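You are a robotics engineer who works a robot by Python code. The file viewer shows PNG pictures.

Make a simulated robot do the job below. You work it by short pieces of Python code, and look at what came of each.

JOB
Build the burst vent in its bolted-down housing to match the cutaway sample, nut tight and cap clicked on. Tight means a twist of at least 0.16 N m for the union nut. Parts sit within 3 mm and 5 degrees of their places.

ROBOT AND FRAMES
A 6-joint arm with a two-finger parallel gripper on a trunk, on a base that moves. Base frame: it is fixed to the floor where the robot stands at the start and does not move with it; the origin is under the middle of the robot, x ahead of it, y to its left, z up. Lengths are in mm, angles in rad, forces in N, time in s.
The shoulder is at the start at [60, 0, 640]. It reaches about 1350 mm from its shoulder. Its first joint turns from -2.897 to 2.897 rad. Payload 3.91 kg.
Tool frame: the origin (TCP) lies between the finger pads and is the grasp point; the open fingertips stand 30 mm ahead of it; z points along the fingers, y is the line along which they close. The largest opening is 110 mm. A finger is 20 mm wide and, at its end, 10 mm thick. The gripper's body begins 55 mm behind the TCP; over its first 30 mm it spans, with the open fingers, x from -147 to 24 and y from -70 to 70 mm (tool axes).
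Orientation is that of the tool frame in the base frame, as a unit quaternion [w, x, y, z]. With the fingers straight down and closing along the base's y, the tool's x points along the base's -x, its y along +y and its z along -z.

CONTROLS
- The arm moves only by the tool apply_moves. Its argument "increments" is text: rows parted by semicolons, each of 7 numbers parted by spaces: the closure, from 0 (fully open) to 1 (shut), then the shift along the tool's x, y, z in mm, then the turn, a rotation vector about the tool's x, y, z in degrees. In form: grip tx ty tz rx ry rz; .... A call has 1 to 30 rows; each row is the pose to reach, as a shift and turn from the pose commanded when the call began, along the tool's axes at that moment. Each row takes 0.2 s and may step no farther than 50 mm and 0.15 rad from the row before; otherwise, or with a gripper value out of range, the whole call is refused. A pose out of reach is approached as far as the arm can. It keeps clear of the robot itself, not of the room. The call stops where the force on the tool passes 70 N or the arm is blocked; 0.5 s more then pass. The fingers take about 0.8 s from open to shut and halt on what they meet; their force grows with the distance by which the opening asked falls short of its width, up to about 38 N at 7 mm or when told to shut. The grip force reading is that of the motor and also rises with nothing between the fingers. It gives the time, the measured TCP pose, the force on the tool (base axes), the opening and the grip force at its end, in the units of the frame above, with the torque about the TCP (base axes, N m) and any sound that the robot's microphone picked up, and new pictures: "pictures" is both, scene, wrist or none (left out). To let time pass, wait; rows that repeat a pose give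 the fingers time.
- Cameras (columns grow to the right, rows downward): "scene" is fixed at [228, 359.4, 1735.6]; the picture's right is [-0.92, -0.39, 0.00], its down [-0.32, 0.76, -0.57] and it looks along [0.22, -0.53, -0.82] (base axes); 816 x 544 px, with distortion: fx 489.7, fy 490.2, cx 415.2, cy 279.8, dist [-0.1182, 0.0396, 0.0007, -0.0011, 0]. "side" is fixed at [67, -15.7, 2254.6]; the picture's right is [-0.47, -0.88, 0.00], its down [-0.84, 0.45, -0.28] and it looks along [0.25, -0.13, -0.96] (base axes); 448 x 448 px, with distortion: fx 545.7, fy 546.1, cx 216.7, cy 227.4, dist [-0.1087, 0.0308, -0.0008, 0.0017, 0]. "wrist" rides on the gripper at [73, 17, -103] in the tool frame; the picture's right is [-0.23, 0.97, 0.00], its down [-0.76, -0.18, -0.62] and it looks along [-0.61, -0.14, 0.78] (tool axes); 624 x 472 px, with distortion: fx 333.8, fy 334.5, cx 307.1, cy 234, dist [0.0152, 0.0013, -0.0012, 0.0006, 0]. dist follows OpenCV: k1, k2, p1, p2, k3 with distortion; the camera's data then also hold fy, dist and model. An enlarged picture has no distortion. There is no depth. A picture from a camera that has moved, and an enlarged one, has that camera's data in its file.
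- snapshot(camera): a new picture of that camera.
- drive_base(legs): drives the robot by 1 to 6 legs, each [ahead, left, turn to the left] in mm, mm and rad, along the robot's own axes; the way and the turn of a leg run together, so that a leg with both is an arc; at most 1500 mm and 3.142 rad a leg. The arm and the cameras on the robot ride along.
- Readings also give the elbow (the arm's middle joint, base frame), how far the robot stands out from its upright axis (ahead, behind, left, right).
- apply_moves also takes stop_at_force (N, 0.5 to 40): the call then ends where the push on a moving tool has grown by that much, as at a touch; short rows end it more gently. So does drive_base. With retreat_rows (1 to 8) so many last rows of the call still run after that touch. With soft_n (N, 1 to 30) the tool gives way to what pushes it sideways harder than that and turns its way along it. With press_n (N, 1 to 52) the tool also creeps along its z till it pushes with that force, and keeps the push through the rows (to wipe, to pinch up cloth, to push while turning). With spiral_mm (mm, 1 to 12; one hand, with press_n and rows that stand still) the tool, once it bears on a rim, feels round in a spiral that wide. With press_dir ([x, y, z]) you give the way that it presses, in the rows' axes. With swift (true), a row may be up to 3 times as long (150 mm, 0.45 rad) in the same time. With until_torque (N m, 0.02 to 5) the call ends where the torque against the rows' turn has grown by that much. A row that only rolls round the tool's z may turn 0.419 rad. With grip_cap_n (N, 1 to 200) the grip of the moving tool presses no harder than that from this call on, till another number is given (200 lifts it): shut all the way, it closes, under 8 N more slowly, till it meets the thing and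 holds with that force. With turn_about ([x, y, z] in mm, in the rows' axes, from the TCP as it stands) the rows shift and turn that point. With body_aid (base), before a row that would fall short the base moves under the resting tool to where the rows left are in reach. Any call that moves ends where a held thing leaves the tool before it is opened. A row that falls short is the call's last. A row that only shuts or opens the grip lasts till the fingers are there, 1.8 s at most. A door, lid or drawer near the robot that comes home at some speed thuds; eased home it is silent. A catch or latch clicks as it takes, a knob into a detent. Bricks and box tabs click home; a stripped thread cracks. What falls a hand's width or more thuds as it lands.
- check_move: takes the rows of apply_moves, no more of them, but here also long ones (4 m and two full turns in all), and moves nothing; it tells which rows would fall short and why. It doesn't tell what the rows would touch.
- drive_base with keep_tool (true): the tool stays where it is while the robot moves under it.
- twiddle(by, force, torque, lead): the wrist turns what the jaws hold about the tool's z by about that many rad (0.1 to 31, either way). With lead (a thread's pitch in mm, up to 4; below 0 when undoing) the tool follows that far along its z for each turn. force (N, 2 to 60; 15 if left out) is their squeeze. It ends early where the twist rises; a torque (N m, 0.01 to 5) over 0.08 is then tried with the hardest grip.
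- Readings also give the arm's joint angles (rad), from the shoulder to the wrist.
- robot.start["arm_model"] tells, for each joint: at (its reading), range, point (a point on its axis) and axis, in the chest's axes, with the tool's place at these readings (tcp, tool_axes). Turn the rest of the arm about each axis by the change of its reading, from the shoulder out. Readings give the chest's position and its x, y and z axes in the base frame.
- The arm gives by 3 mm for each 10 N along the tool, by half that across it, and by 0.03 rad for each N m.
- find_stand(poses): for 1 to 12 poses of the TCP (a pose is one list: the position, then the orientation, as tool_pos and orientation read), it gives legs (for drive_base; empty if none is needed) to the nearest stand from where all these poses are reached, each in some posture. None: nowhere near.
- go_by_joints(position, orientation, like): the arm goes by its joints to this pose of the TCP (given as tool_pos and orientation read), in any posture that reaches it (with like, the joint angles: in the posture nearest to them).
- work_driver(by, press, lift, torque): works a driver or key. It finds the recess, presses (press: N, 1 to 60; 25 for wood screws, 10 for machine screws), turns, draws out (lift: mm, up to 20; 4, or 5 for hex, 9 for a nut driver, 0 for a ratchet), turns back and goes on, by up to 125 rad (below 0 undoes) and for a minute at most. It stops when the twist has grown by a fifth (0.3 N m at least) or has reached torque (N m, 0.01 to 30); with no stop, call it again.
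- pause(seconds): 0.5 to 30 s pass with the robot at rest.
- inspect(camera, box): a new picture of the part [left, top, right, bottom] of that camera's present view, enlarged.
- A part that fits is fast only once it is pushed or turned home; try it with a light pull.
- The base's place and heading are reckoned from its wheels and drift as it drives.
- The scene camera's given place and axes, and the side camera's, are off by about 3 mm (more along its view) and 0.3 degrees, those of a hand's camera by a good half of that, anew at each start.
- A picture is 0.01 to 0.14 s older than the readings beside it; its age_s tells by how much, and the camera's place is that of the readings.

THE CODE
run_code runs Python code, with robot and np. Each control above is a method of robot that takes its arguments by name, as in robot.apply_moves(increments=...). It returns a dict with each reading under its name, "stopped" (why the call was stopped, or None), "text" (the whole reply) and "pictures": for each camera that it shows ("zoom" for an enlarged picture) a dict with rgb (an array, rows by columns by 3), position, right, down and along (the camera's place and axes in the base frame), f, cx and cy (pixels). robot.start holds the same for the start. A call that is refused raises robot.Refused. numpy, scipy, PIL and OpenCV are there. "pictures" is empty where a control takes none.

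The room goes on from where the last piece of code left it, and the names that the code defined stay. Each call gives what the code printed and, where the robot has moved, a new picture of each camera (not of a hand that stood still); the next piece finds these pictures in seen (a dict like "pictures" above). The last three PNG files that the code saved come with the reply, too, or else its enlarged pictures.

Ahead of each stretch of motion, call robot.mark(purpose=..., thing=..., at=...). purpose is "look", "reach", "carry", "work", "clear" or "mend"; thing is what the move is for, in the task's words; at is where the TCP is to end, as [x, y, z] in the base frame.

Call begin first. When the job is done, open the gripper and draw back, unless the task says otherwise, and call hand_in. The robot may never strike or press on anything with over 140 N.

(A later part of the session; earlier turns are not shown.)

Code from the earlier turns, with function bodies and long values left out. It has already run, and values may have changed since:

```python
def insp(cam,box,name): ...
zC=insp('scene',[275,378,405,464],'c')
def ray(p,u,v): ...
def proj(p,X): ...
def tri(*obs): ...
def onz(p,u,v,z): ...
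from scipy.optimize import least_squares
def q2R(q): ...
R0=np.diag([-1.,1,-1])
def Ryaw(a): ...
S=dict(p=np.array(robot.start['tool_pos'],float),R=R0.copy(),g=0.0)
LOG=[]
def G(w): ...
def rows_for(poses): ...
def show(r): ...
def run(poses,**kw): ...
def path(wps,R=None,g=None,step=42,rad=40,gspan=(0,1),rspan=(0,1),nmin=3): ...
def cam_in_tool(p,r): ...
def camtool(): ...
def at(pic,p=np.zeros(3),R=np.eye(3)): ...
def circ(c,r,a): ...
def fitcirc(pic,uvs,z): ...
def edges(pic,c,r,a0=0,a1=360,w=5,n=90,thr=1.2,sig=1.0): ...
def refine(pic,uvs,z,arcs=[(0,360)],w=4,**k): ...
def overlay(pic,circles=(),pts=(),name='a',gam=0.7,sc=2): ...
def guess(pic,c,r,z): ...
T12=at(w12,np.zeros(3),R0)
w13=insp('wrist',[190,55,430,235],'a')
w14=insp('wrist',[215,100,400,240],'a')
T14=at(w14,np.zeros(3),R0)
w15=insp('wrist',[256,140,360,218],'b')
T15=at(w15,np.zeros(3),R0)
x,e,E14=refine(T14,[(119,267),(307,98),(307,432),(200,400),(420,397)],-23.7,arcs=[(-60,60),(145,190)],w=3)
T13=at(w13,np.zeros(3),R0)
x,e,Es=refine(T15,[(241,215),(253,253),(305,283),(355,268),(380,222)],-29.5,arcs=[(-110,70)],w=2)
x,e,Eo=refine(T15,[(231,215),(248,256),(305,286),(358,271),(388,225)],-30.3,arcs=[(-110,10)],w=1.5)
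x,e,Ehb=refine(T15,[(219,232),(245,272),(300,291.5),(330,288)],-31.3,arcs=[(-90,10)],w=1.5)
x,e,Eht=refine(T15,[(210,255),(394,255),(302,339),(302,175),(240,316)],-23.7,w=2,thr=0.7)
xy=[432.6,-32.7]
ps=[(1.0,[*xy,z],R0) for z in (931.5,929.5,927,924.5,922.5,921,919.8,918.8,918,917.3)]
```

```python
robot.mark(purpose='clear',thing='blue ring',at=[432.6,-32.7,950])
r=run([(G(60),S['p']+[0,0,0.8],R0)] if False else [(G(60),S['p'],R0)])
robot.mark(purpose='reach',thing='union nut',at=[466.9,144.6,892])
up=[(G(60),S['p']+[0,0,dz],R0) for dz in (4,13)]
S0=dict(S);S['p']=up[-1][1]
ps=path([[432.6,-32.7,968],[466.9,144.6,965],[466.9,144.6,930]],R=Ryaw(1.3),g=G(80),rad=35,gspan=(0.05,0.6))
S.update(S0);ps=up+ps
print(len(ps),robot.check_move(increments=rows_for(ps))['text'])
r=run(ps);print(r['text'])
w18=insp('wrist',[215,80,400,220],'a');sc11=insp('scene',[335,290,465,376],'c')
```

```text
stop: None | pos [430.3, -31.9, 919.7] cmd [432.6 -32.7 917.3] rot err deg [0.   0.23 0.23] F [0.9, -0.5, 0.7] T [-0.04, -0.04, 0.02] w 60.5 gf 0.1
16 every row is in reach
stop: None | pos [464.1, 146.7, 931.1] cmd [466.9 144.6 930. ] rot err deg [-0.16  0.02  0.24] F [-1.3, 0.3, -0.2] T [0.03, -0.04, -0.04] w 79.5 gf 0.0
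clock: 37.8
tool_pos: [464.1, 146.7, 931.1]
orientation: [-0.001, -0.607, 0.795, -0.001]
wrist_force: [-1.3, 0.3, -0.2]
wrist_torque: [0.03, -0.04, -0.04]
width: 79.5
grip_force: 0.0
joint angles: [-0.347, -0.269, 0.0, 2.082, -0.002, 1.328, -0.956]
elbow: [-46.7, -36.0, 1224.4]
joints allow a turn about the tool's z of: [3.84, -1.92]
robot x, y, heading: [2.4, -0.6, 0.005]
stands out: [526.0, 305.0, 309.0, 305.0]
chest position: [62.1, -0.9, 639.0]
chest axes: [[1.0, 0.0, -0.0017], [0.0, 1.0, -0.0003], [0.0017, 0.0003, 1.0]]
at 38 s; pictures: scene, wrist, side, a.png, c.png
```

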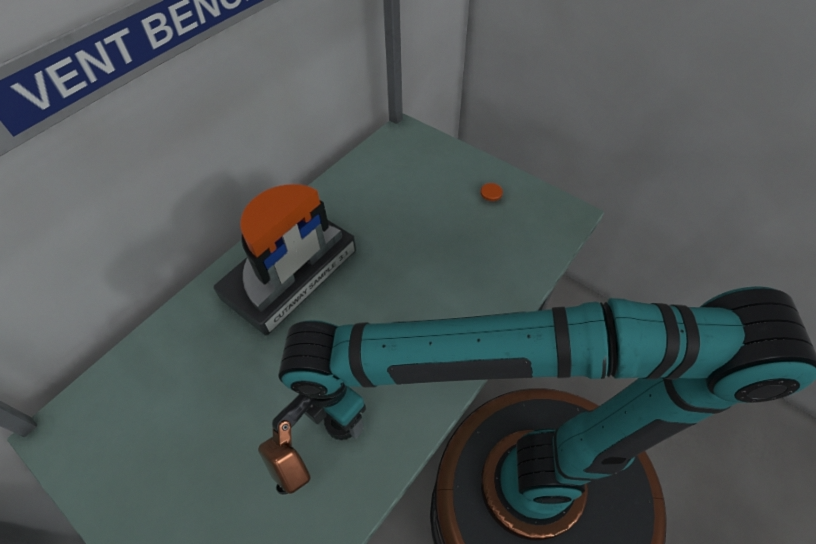

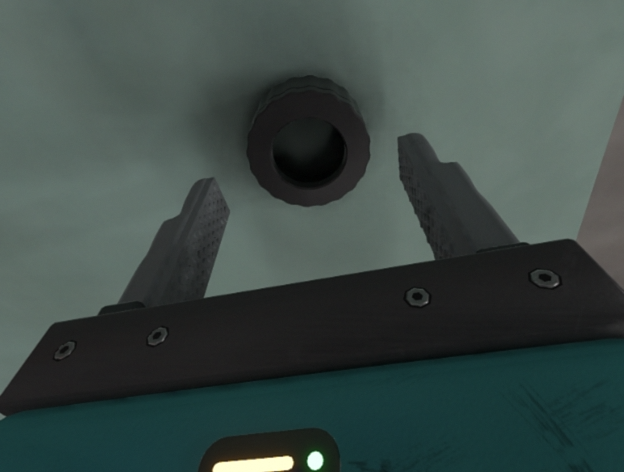

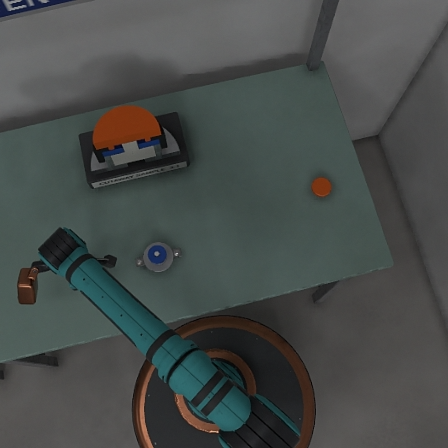

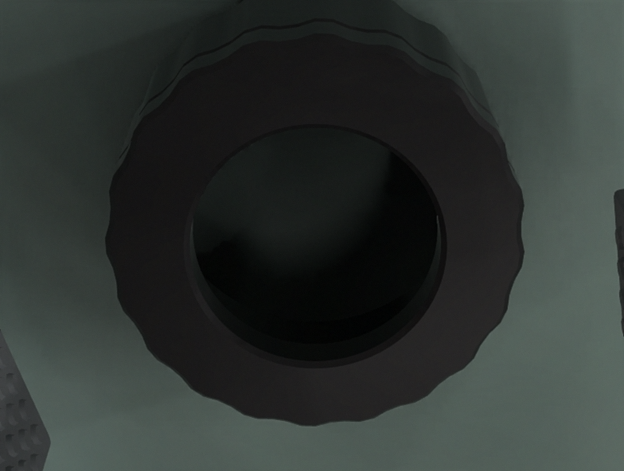

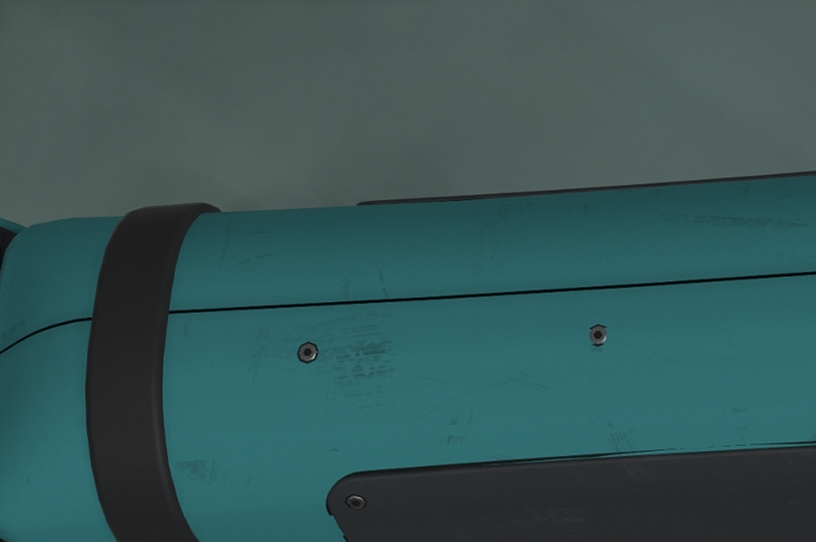

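```python
T18=at(w18,np.zeros(3),R0)
zn=857.6+26.2-931.1
x,e,E18=refine(T18,[(185,245),(447,245),(316,124),(316,368)],zn,w=3,thr=0.5);print('hole',x,e,zn)
x2,e,E18b=refine(T18,[(108,240),(523,235),(316,424),(316,34),(160,362),(468,362)],zn-0.8,arcs=[(-110,85)],w=5,thr=0.5);print('outer',x2,e)
overlay(T18,pts=[E18,E18b],gam=0.5)
s2=insp('side',[122,220,196,294],'b')
x,e,E=refine(zC,[(315,257),(521,255),(418,156),(417,358)],883,arcs=[(200,400)],w=3);print('scene nut',x,e)
```

```text
hole [-2.80781582  0.52815211 19.05198779] 0.03876216392281094 -47.299999999999955
outer [-2.92824281  0.54688518 30.16543043] 0.24226248129541142
scene nut [463.68704627 144.66512699  30.02067234] 0.24637115887383962
at 38 s; pictures: a.png, b.png
```

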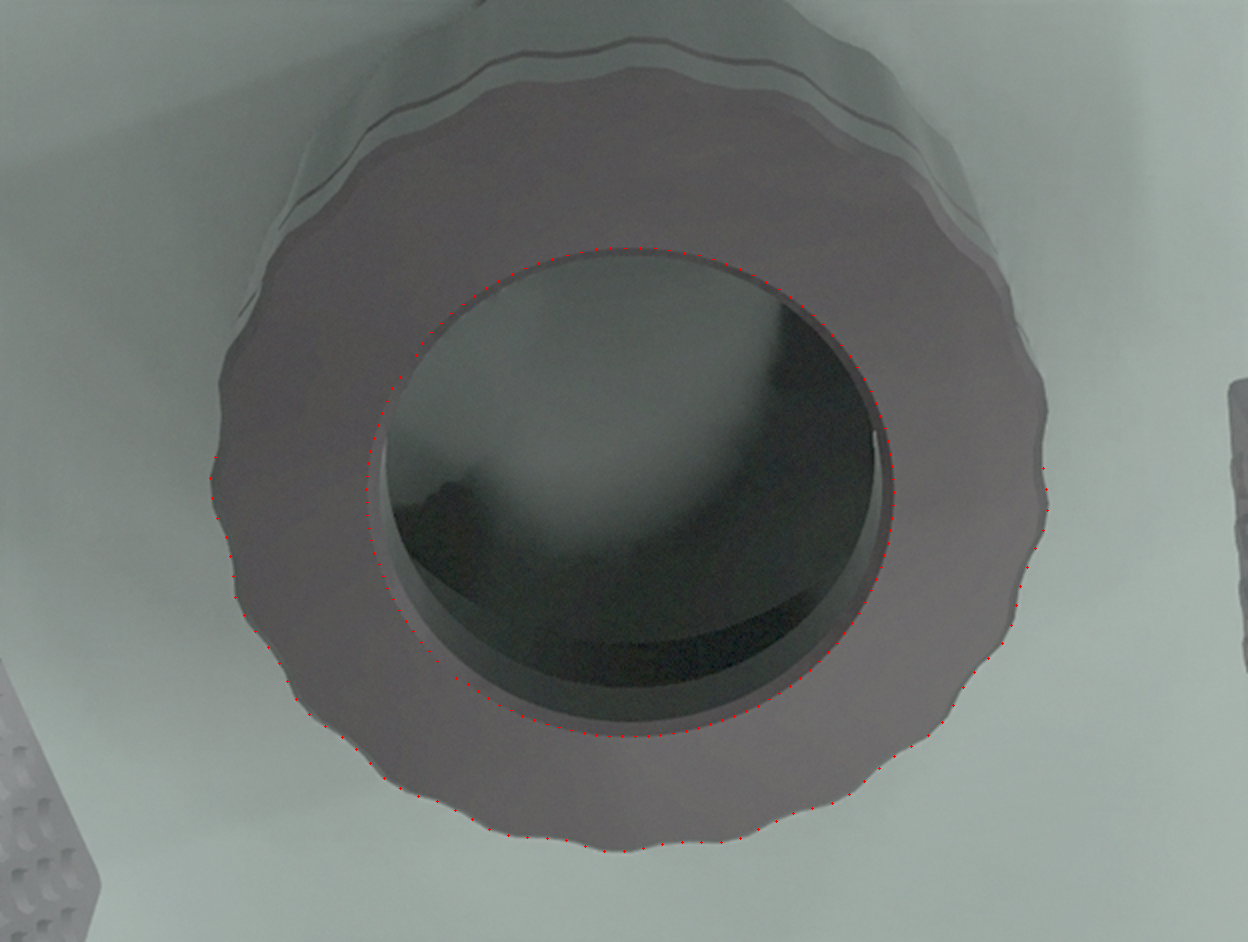

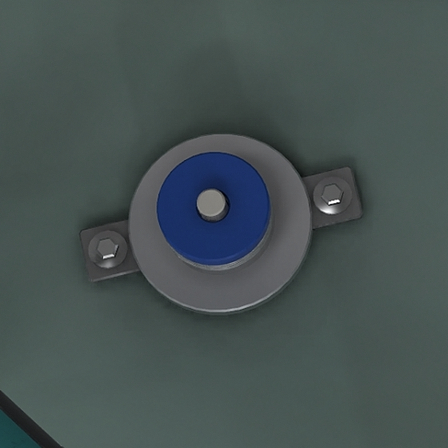

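```python
tp=[465.3,143.6,892.0]
robot.mark(purpose='reach',thing='union nut',at=tp)
ps=path([[465.3,143.6,910],tp],g=G(72),step=14)
r=run(ps+[(1.0,tp,S['R'])],grip_cap_n=200)
w19=insp('wrist',[205,95,410,250],'a');T19=at(w19,np.zeros(3),R0)
zn=857.6+26.2-r['tool_pos'][2]
overlay(T19,circles=[([-1.5,-0.7,zn],19.05)],gam=0.5)
```

```text
stop: None | pos [465.1, 145.0, 892.7] cmd [465.3 143.6 892. ] rot err deg [-0.16  0.02  0.24] F [0.2, -0.6, -1.1] T [-0.03, 0.0, 0.02] w 59.2 gf 37.6
at 40 s; pictures: scene, wrist, side, a.png
```

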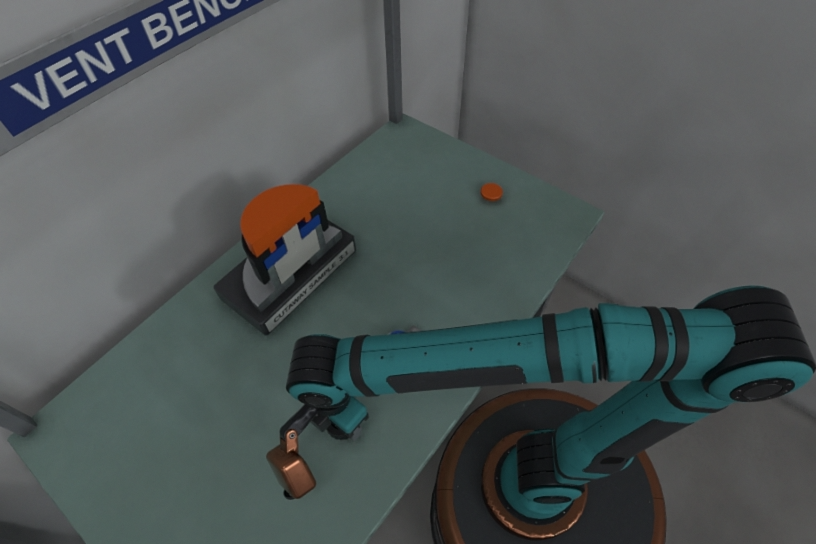

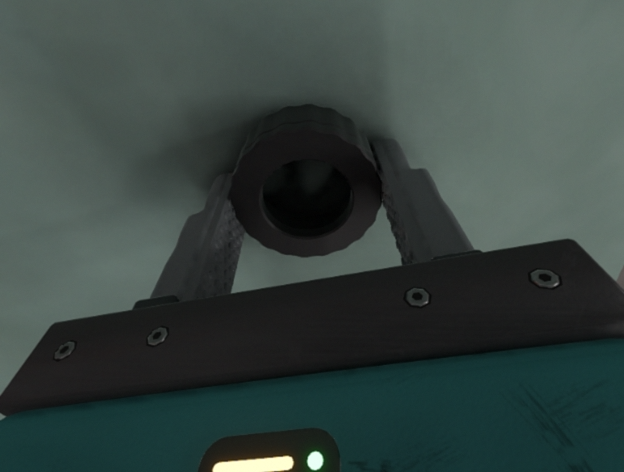

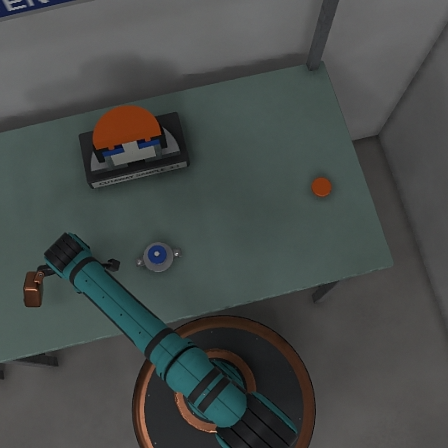

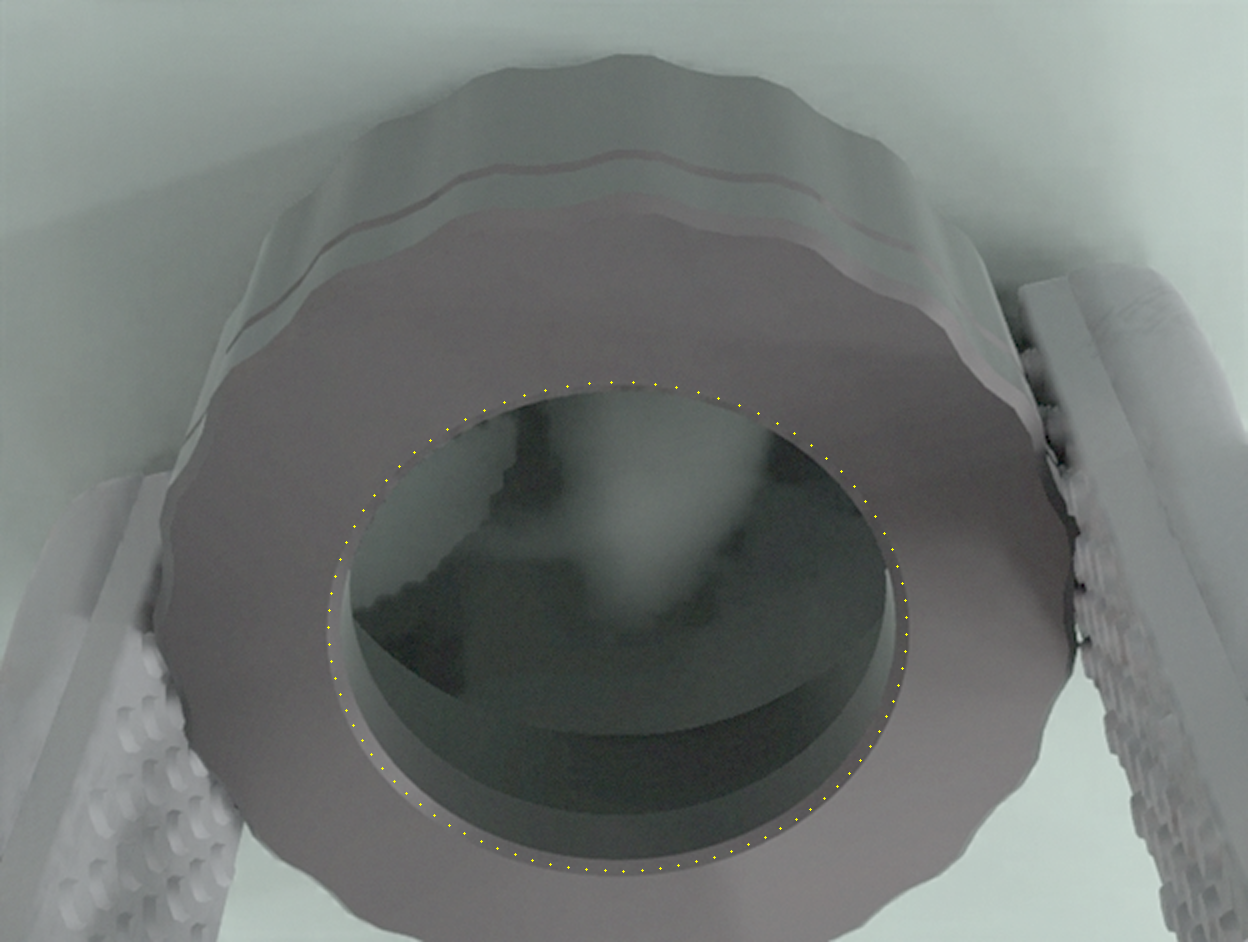

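```python
x,e,E19=refine(T19,guess(T19,(-1.3,-0.7),19.1,zn),zn,w=3,thr=0.5);print('hole',x,e,zn)
robot.mark(purpose='carry',thing='union nut onto the housing',at=[432.6,-33,920])
up=[(1.0,S['p']+[0,0,dz],S['R']) for dz in (5,16)]
S0=dict(S);S['p']=up[-1][1]
ps=path([[465.3,143.6,962],[432.6,-33,968],[432.6,-33,937]],R=Ryaw(2.6),rad=30)
S.update(S0);ps=up+ps
c=robot.check_move(increments=rows_for(ps))['text'];print(len(ps),c)
if 'every row' in c:
    r=run(ps);print(r['text'])
    w20=insp('wrist',[205,105,410,260],'a');T20=at(w20,np.zeros(3),R0)
    w21=insp('wrist',[190,45,430,225],'b');T21=at(w21,np.zeros(3),R0)
    sc12=insp('scene',[335,290,465,376],'c')
```

```text
hole [-1.09250782 -0.82481373 19.16077759] 0.12045889619783064 -8.899999999999977
16 every row is in reach
stop: None | pos [430.8, -31.3, 938.0] cmd [432.6 -33.  937. ] rot err deg [-0.08  0.14  0.07] F [-0.2, 0.7, -0.8] T [-0.04, -0.02, -0.03] w 59.2 gf 37.9
clock: 43.7
tool_pos: [430.8, -31.3, 938.0]
orientation: [0.001, 0.964, -0.267, -0.001]
wrist_force: [-0.2, 0.7, -0.8]
wrist_torque: [-0.04, -0.02, -0.03]
width: 59.2
grip_force: 37.9
joint angles: [0.086, -0.374, 0.0, 2.147, -0.002, 1.37, -2.686]
elbow: [-114.7, 12.6, 1207.9]
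joints allow a turn about the tool's z of: [5.585, -0.175]
robot x, y, heading: [2.4, -0.6, 0.005]
stands out: [510.0, 305.0, 305.0, 305.0]
chest position: [61.7, -1.1, 639.0]
chest axes: [[1.0, 0.0, -0.0012], [0.0, 1.0, 0.0], [0.0012, 0.0, 1.0]]
at 44 s; pictures: scene, wrist, side, a.png, b.png, c.png
```

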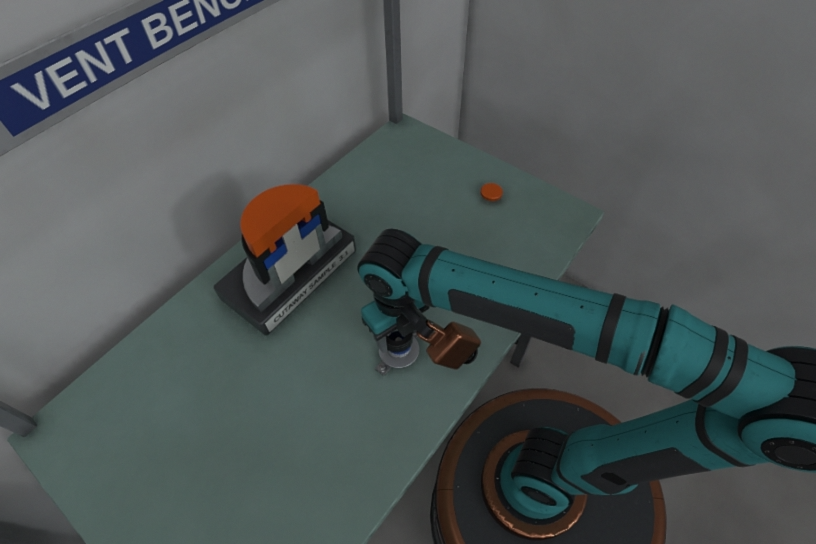

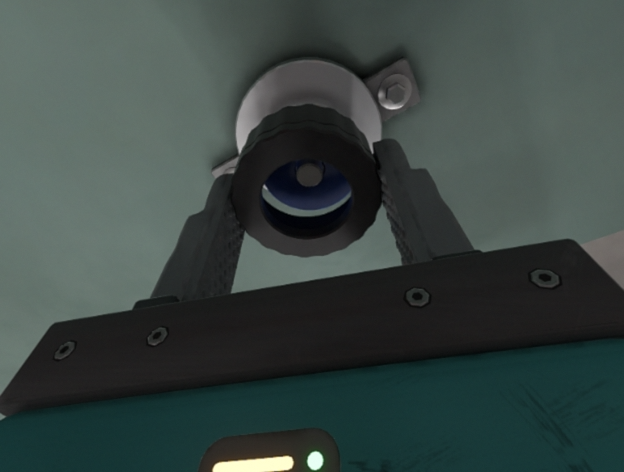

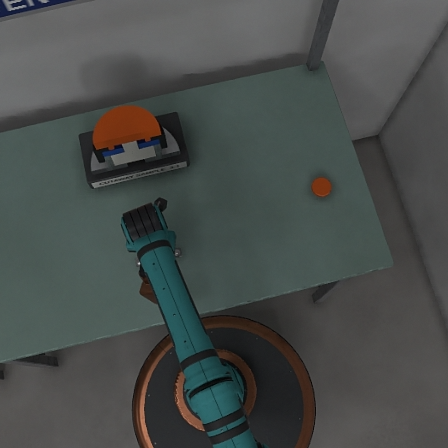

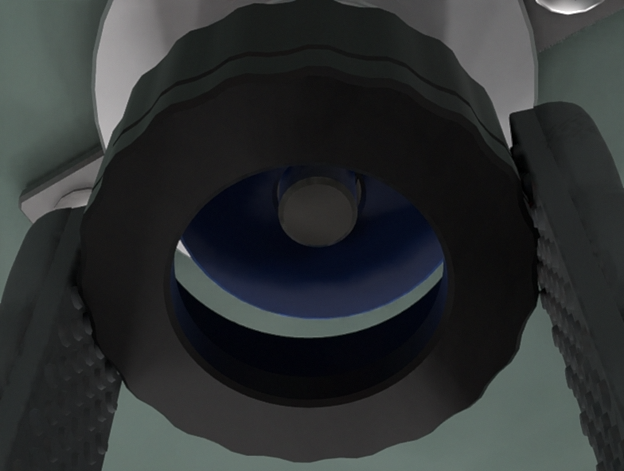

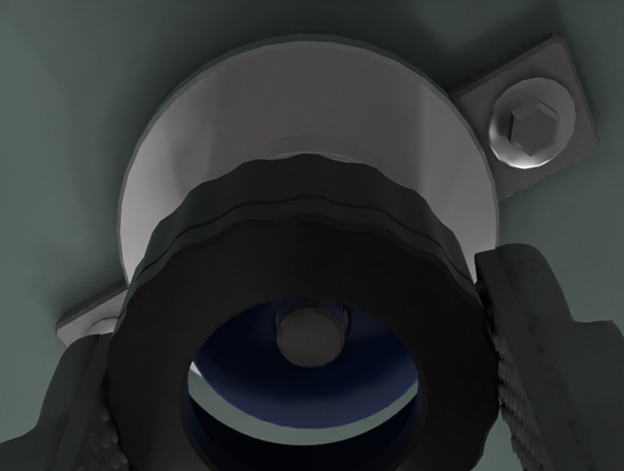

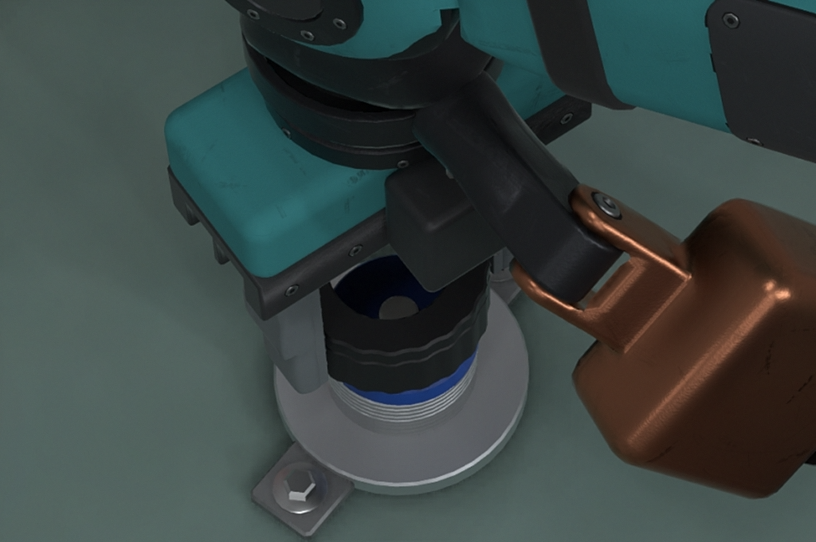

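```python
dz=938.0-919.6
x,e,Ea=refine(T20,guess(T20,(-1.1,-0.8),19.16,zn),zn,w=3,thr=0.5);print('nut hole',x,e)
x,e,Eb=refine(T20,[(180,283),(240,324),(310,338),(380,324),(438,283)],zn-25.4,arcs=[(-55,25)],w=3);print('nut bore bottom',x,e)
x,e,Ec=refine(T20,[(190,255),(240,300),(318,319),(390,303),(438,268)],-31-dz+8.45,arcs=[(-60,25)],w=3);print('ring',x,e)
x,e,Ed=refine(T20,[(282,214),(353,214),(318,182),(318,245)],-15.5-dz,w=2,thr=0.5);print('stem',x,e)
x,e,Ee=refine(T21,[(121,215),(497,215),(308,41),(170,100),(445,98),(129,280)],-31-dz-23.3,arcs=[(70,275)],w=2);print('flange',x,e)
overlay(T20,pts=[Ea,Eb,Ec,Ed],gam=0.5);overlay(T21,pts=[Ee],name='b',sc=1)
def fixr(pic,E,z,R):
    P=np.array([onz(pic,u,v,z) for u,v in E])[:,:2]
    return least_squares(lambda x:np.linalg.norm(P-x,axis=1)-R,[0,0]).x.round(2)
print(fixr(T20,Eb,zn-25.4,24.95),fixr(T20,Ec,-31-dz+8.45,24.35))
```

```text
nut hole [-0.96113419 -0.84027523 19.00807761] 0.14715088932746745
nut bore bottom [-1.36136133 -0.91375889 25.1043276 ] 3.036047973605102e-12
ring [ 0.58570135  0.3058723  24.15881224] 0.03115236802997206
stem [0.97649754 0.0546941  5.41434059] 0.100590962236924
flange [-0.08369045  0.17191805 39.95216204] 0.12874574791669607
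[-1.2  -0.96] [0.39 0.37]
at 44 s; pictures: a.png, b.png
```

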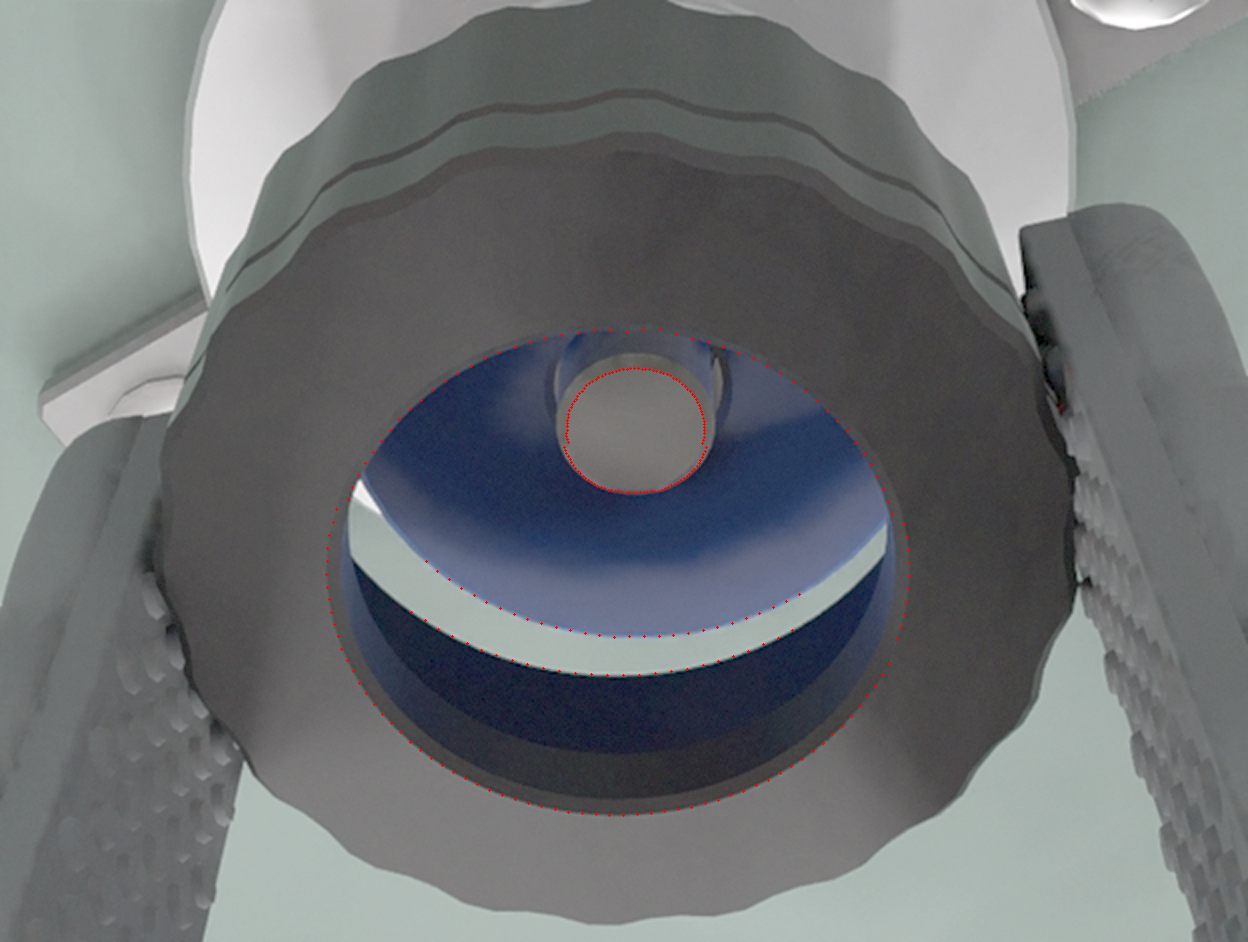

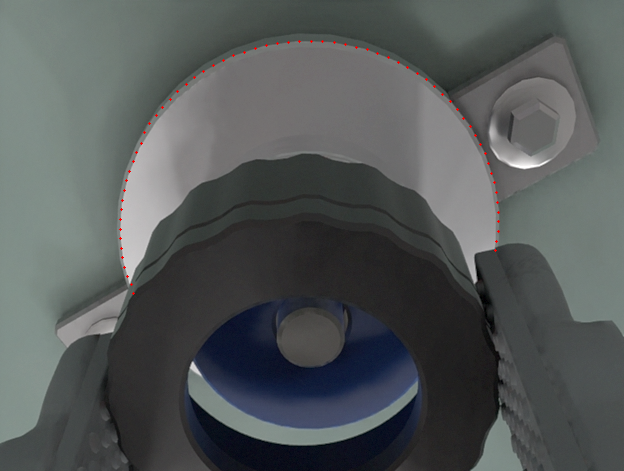

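```python
xy=[431.3,-32.8]
robot.mark(purpose='carry',thing='union nut onto the housing',at=[*xy,917])
r=run([(1.0,[*xy,z],S['R']) for z in (935.3,933.5,932.2)],stop_at_force=8)
def nutcheck(r,name='a'):
    w=insp('wrist',[205,105,410,260],name);T=at(w,np.zeros(3),R0)
    dz=r['tool_pos'][2]-919.6
    best=None
    for gx in np.arange(-3,1.6,0.5):
        for gy in np.arange(-2.5,1.1,0.5):
            E=edges(T,[gx,gy,-15.5-dz],5.35,w=2,n=40,thr=0.5)
            if len(E)>10:
                x,e=fitcirc(T,E,-15.5-dz);sc=len(E)/(e+0.05)/(1+abs(x[2]-5.33)*3)
                if best is None or sc>best[0]: best=(sc,x,E)
    print('stem',best[1].round(2))
    x,e,Ea=refine(T,guess(T,(-1.1,-0.8),19.16,zn),zn,w=3,thr=0.5);print('nut hole',x.round(2),e)
    overlay(T,pts=[best[2],Ea],gam=0.5,sc=1,name=name);return T
T22=nutcheck(r)
```

```text
stop: None | pos [430.6, -31.2, 933.7] cmd [431.3 -32.8 932.2] rot err deg [-0.19  0.17  0.07] F [0.1, 0.4, 0.1] T [0.0, 0.0, 0.03] w 59.2 gf 38.1
stem [ 0.2  -0.53  5.34]
nut hole [-0.96 -0.84 19.01] 0.14964319616965968
at 45 s; pictures: scene, wrist, side, a.png
```

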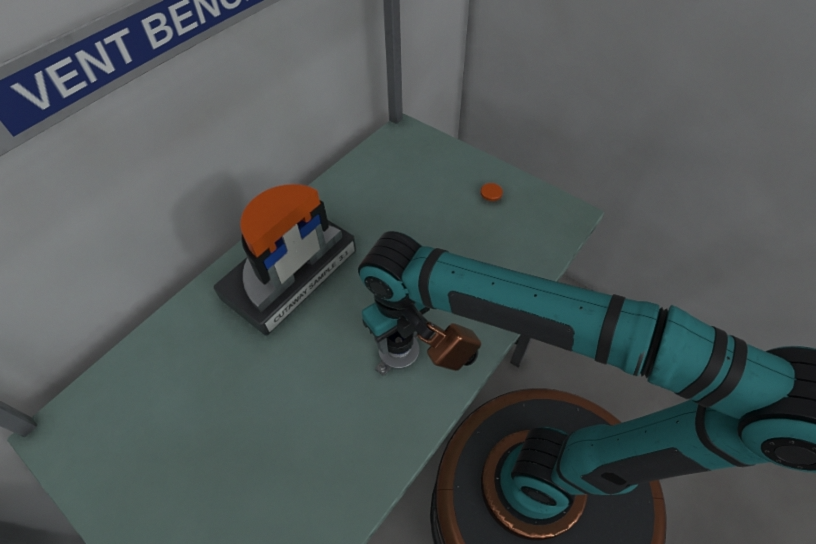

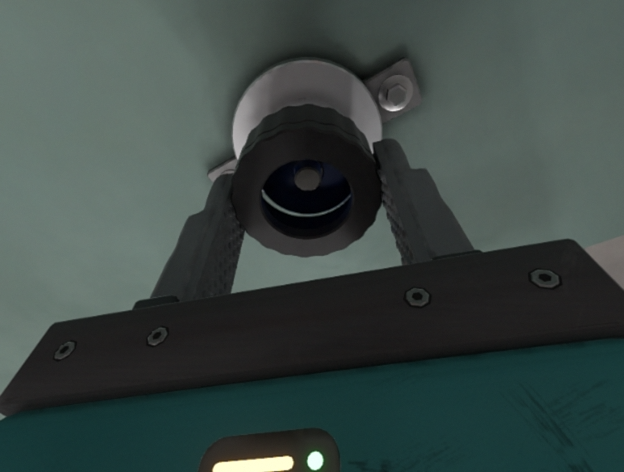

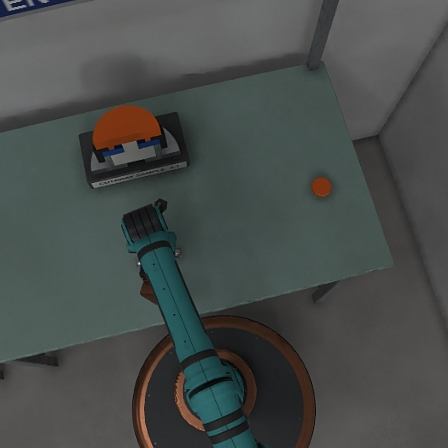

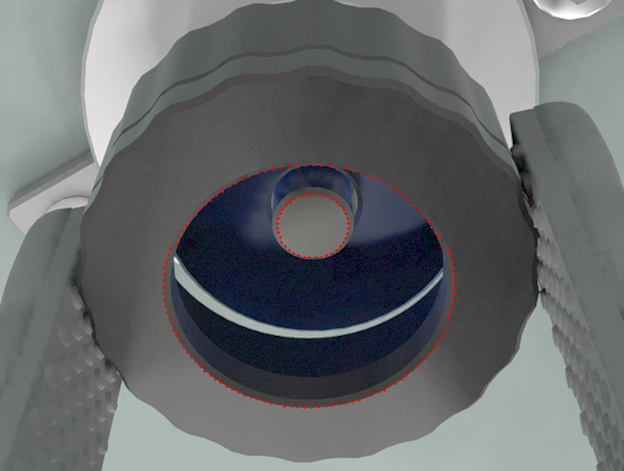

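```python
xy=[430.5,-32.9]
r=run([(1.0,[*xy,z],S['R']) for z in (931,929.3,927,924.5,922,920,918,916.5,915,913.5,912)],stop_at_force=8)
print(r['text'])
T23=nutcheck(r);sc13=insp('scene',[335,290,465,376],'c')
```

```text
stop: stopped in row 10: the force on the tool changed by as much as was asked; the commanded pose now lies on the row's line, as far along as the tool got | pos [429.9, -31.4, 920.3] cmd [430.5 -32.9 912. ] rot err deg [-0.22  0.06  0.07] F [0.6, 1.1, 0.1] T [-0.01, -0.03, 0.0] w 59.2 gf 38.0
clock: 47.2
tool_pos: [429.9, -31.4, 920.3]
orientation: [0.002, 0.964, -0.267, 0.0]
wrist_force: [0.6, 1.1, 0.1]
wrist_torque: [-0.01, -0.03, 0.0]
width: 59.2
grip_force: 38.0
joint angles: [0.086, -0.375, 0.0, 2.18, -0.002, 1.337, -2.684]
elbow: [-114.7, 12.6, 1207.9]
joints allow a turn about the tool's z of: [5.585, -0.175]
robot x, y, heading: [2.4, -0.6, 0.005]
stands out: [508.0, 305.0, 305.0, 305.0]
chest position: [61.7, -1.0, 639.0]
chest axes: [[1.0, 0.0, -0.0011], [0.0, 1.0, -0.0001], [0.0011, 0.0001, 1.0]]
stopped in row 10: the force on the tool changed by as much as was asked; the commanded pose now lies on the row's line, as far along as the tool got
stem [-1.76 -0.46  5.33]
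nut hole [-1.   -0.85 18.98] 0.1529466232140169
at 47 s; pictures: scene, wrist, side, a.png, c.png
```

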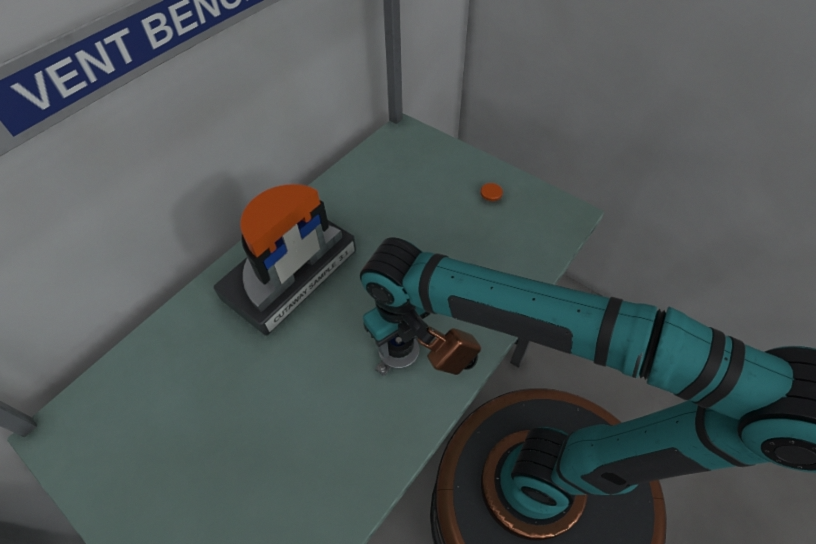

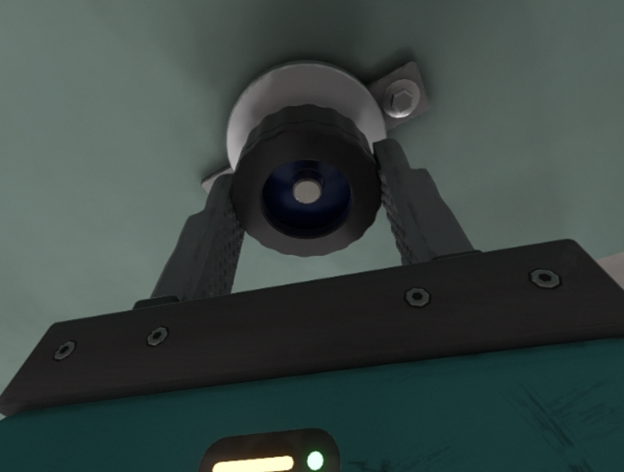

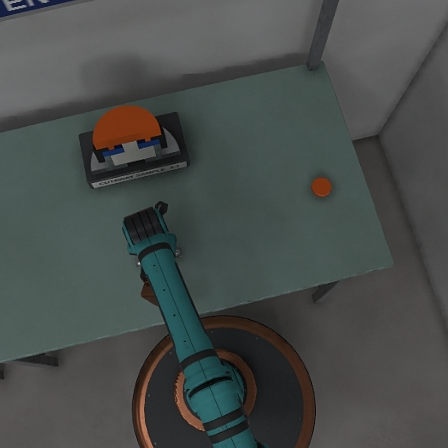

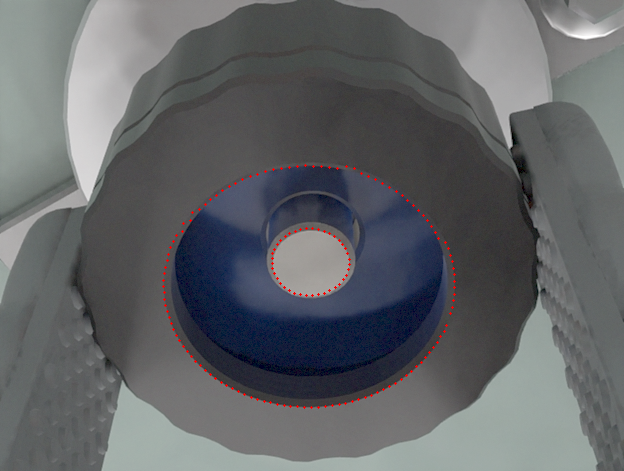

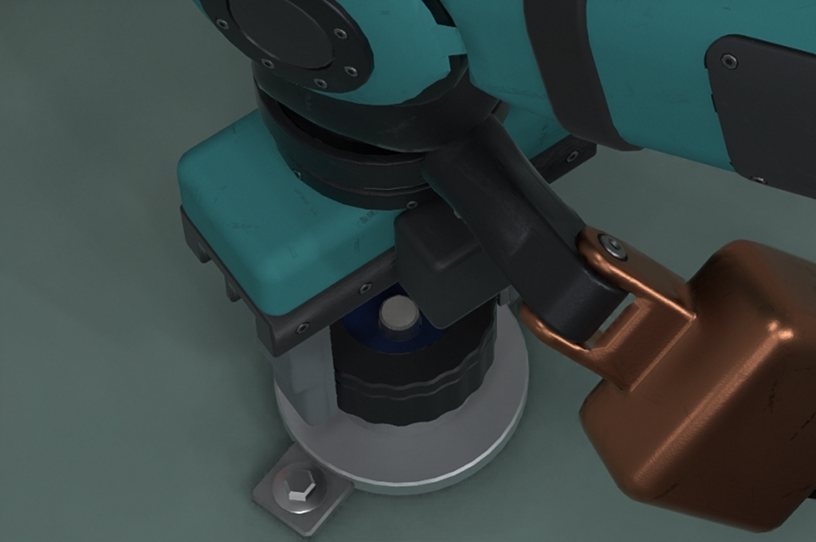

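```python
S['p']=np.array([430.5,-32.9,919.0]);S['yaw']=2.6
def turn(total,step,ramp=True,**kw):
    a=[];x=0;k=0
    while x<total-1e-6:
        k+=1;x=min(total,x+(min(step,0.12*k) if ramp else step));a.append(x)
    assert len(a)<=30
    r=robot.apply_moves(increments='; '.join('1 0 0 0 0 0 %.3f'%np.degrees(x) for x in a),**kw)
    Rm=q2R(r['orientation']);ym=np.arctan2(-Rm[1,0],-Rm[0,0])
    S['yaw']=S['yaw']-total if not r['stopped'] else ym
    S['R']=Ryaw(S['yaw']);LOG.append((dict(S),r))
    print('yaw',round(ym,3));print(r['text']);return r
robot.mark(purpose='work',thing='union nut: screw on clockwise',at=[430.5,-32.9,913])
r=turn(3.2,0.3,press_n=6,until_torque=0.22)
T24=nutcheck(r)
```

```text
yaw -0.595
clock: 50.2
tool_pos: [431.1, -32.1, 919.5]
orientation: [0.001, 0.293, 0.956, 0.001]
wrist_force: [11.8, -3.1, 4.9]
wrist_torque: [0.04, -0.23, 0.04]
width: 59.2
grip_force: 38.1
joint angles: [0.089, -0.374, 0.0, 2.182, 0.002, 1.33, 0.506]
elbow: [-114.7, 12.6, 1207.9]
joints allow a turn about the tool's z of: [2.443, -3.491]
robot x, y, heading: [2.4, -0.7, 0.005]
stands out: [594.0, 305.0, 305.0, 305.0]
chest position: [62.3, -1.3, 639.0]
chest axes: [[1.0, -0.0001, -0.002], [0.0001, 1.0, 0.0003], [0.002, -0.0003, 1.0]]
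stem [-1.66 -0.94  5.33]
nut hole [-1.02 -0.8  19.01] 0.1607209413673848
at 50 s; pictures: scene, wrist, side, a.png
```

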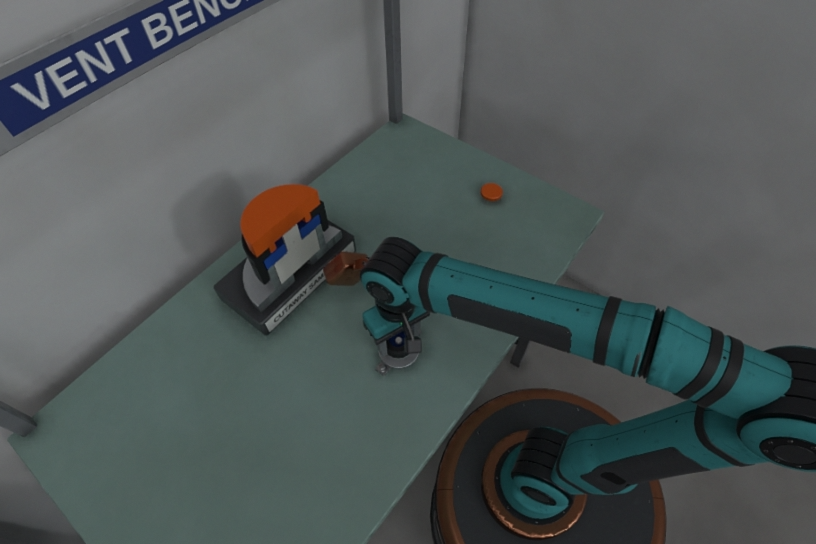

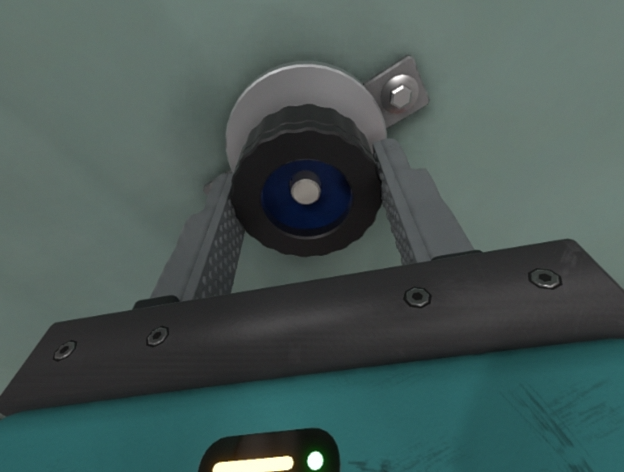

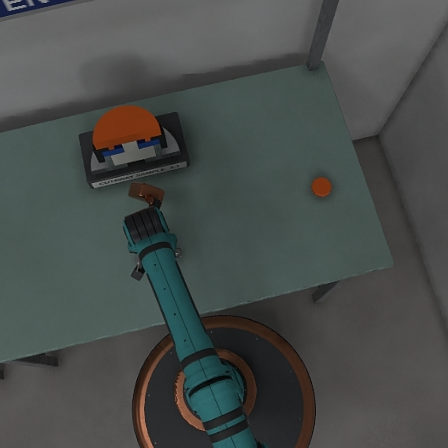

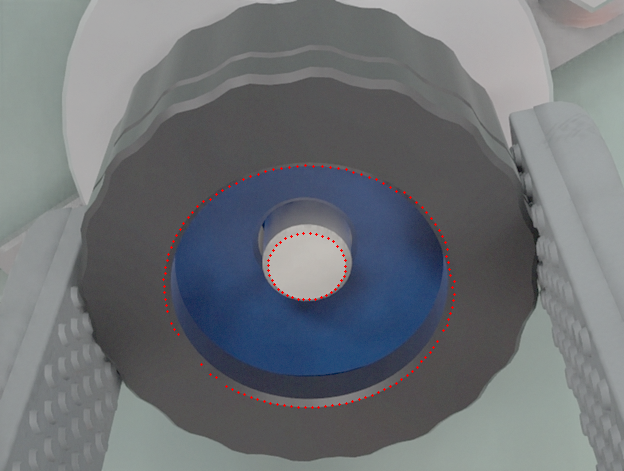

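```python
def turn(total,step,shift=(0,0,0),ramp=True,**kw):
    a=[];x=0;k=0
    while x<total-1e-6:
        k+=1;x=min(total,x+(min(step,0.13*k) if ramp else step));a.append(x)
    assert len(a)<=30
    t=S['R'].T@np.array(shift,float)
    r=robot.apply_moves(increments='; '.join('1 %.3f %.3f %.3f 0 0 %.3f'%(*t,np.degrees(x)) for x in a),**kw)
    Rm=q2R(r['orientation']);ym=np.arctan2(-Rm[1,0],-Rm[0,0])
    S['yaw']=S['yaw']-total if not r['stopped'] else ym
    S['p']=S['p']+np.array(shift,float)
    S['R']=Ryaw(S['yaw']);LOG.append((dict(S),r))
    print('yaw',round(ym,3));print(r['text']);return r
r=turn(2.35,0.3,shift=(1.0,-0.2,0),press_n=6,until_torque=0.22)
T25=nutcheck(r);sc14=insp('scene',[335,290,465,376],'c')
```

```text
yaw -2.945
clock: 52.7
tool_pos: [428.3, -32.4, 917.9]
orientation: [0.001, 0.995, 0.098, -0.001]
wrist_force: [-1.6, -2.8, 5.4]
wrist_torque: [0.02, -0.04, -0.02]
width: 59.2
grip_force: 37.7
joint angles: [0.086, -0.374, 0.0, 2.183, -0.003, 1.332, 2.862]
elbow: [-114.7, 12.6, 1207.9]
joints allow a turn about the tool's z of: [0.0, -5.76]
robot x, y, heading: [2.4, -0.6, 0.005]
stands out: [530.0, 305.0, 305.0, 305.0]
chest position: [61.5, -1.2, 639.0]
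chest axes: [[1.0, 0.0, -0.0008], [0.0, 1.0, 0.0002], [0.0008, -0.0002, 1.0]]
stem [-1.75 -0.54  5.33]
nut hole [-0.97 -0.85 18.94] 0.15111772191003703
at 53 s; pictures: scene, wrist, side, a.png, c.png
```

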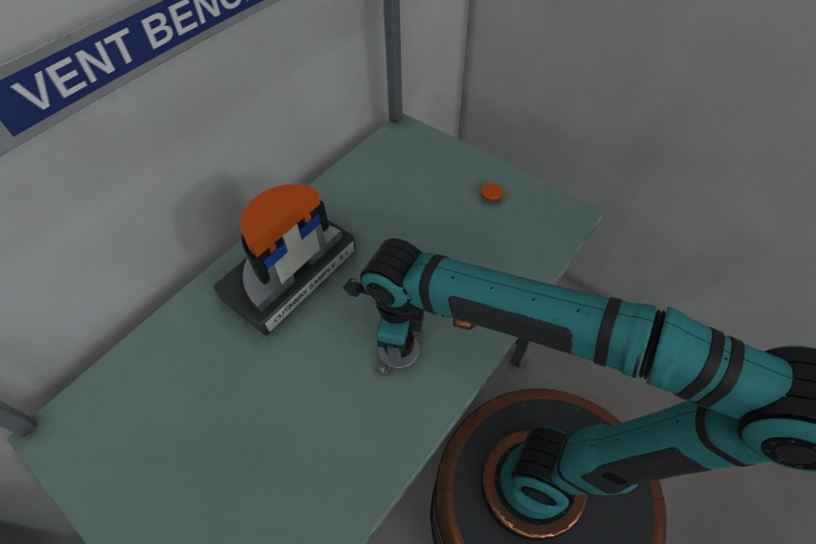

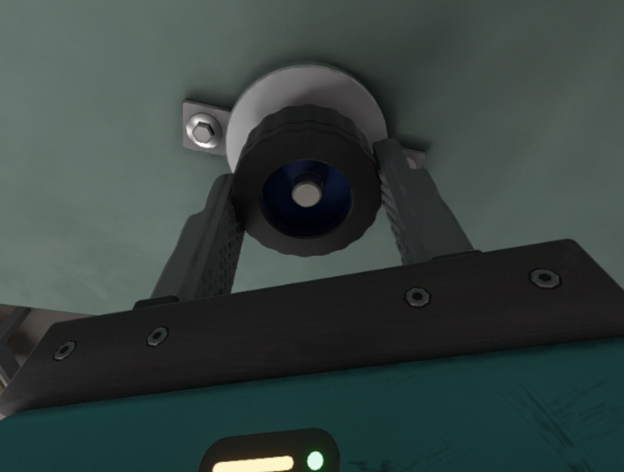

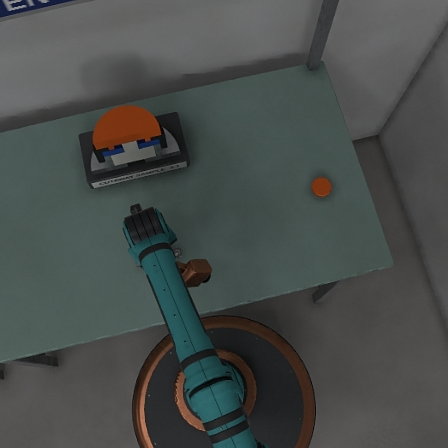

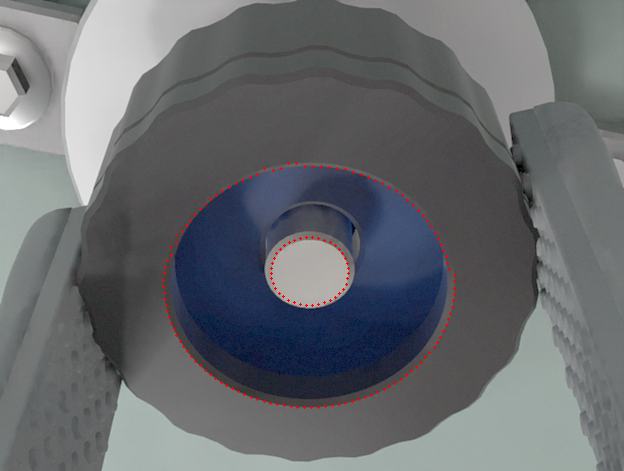

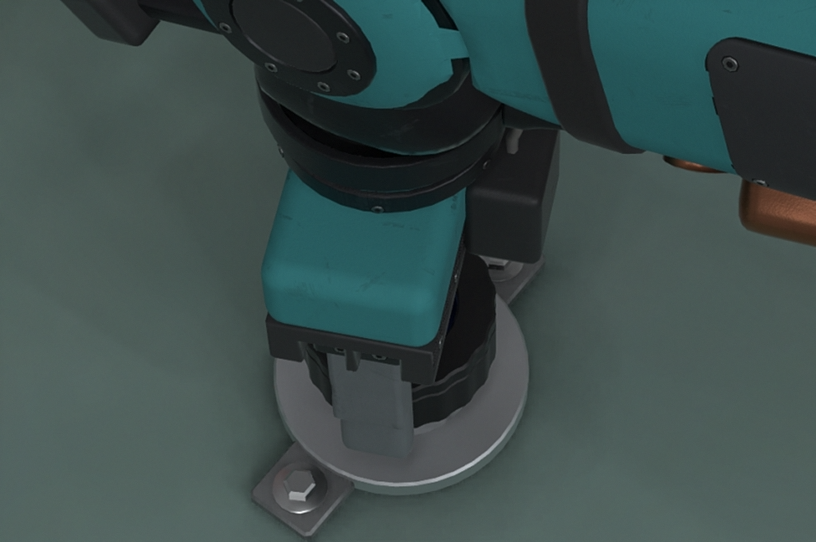

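```python
def rewind(total,lift=1.5,shift=(0,0,0)):
    a=[];x=0;k=0
    while x<total-1e-6:
        k+=1;rem=total-x
        x=min(total,x+min(0.41,0.14*k,max(0.12,rem*0.6)));a.append(x)
    t=S['R'].T@(np.array(shift,float)+[0,0,lift]);g=G(72)
    rows=['%.3f 0 0 0 0 0 0'%g]+['%.3f %.3f %.3f %.3f 0 0 %.3f'%(g,*t,-np.degrees(x)) for x in a]+['1 %.3f %.3f %.3f 0 0 %.3f'%(*t,-np.degrees(total))]
    r=robot.apply_moves(increments='; '.join(rows))
    S['yaw']+=total;S['R']=Ryaw(S['yaw']);S['p']=S['p']+np.array(shift,float);show(r);return r
robot.mark(purpose='work',thing='union nut: regrip and screw on clockwise',at=[431.5,-33.1,915])
r=rewind(5.55)
if not r['stopped']:
    r=turn(5.55,0.36,press_n=6,until_torque=0.22)
w=insp('wrist',[205,105,410,260],'a');T26=at(w,np.zeros(3),R0);sc15=insp('scene',[335,290,465,376],'c')
```

```text
stop: None | pos [429.4, -32.3, 918.1] cmd [431.5 -33.1 919. ] rot err deg [0.03 0.11 0.07] F [-4.7, -0.1, 0.4] T [0.01, -0.05, -0.03] w 58.6 gf 38.7
yaw -2.945
clock: 63.0
tool_pos: [429.0, -32.2, 915.9]
orientation: [0.0, 0.995, 0.098, -0.001]
wrist_force: [-2.3, -2.9, 5.7]
wrist_torque: [-0.02, -0.02, 0.03]
width: 58.6
grip_force: 37.8
joint angles: [0.086, -0.372, 0.0, 2.187, -0.003, 1.326, 2.862]
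elbow: [-110.5, 14.0, 1207.3]
joints allow a turn about the tool's z of: [0.0, -5.76]
robot x, y, heading: [2.4, -0.6, 0.005]
stands out: [531.0, 305.0, 305.0, 305.0]
chest position: [61.5, -1.3, 639.0]
chest axes: [[1.0, 0.0, -0.0008], [0.0, 1.0, 0.0003], [0.0008, -0.0003, 1.0]]
at 63 s; pictures: scene, wrist, side, a.png, c.png
```

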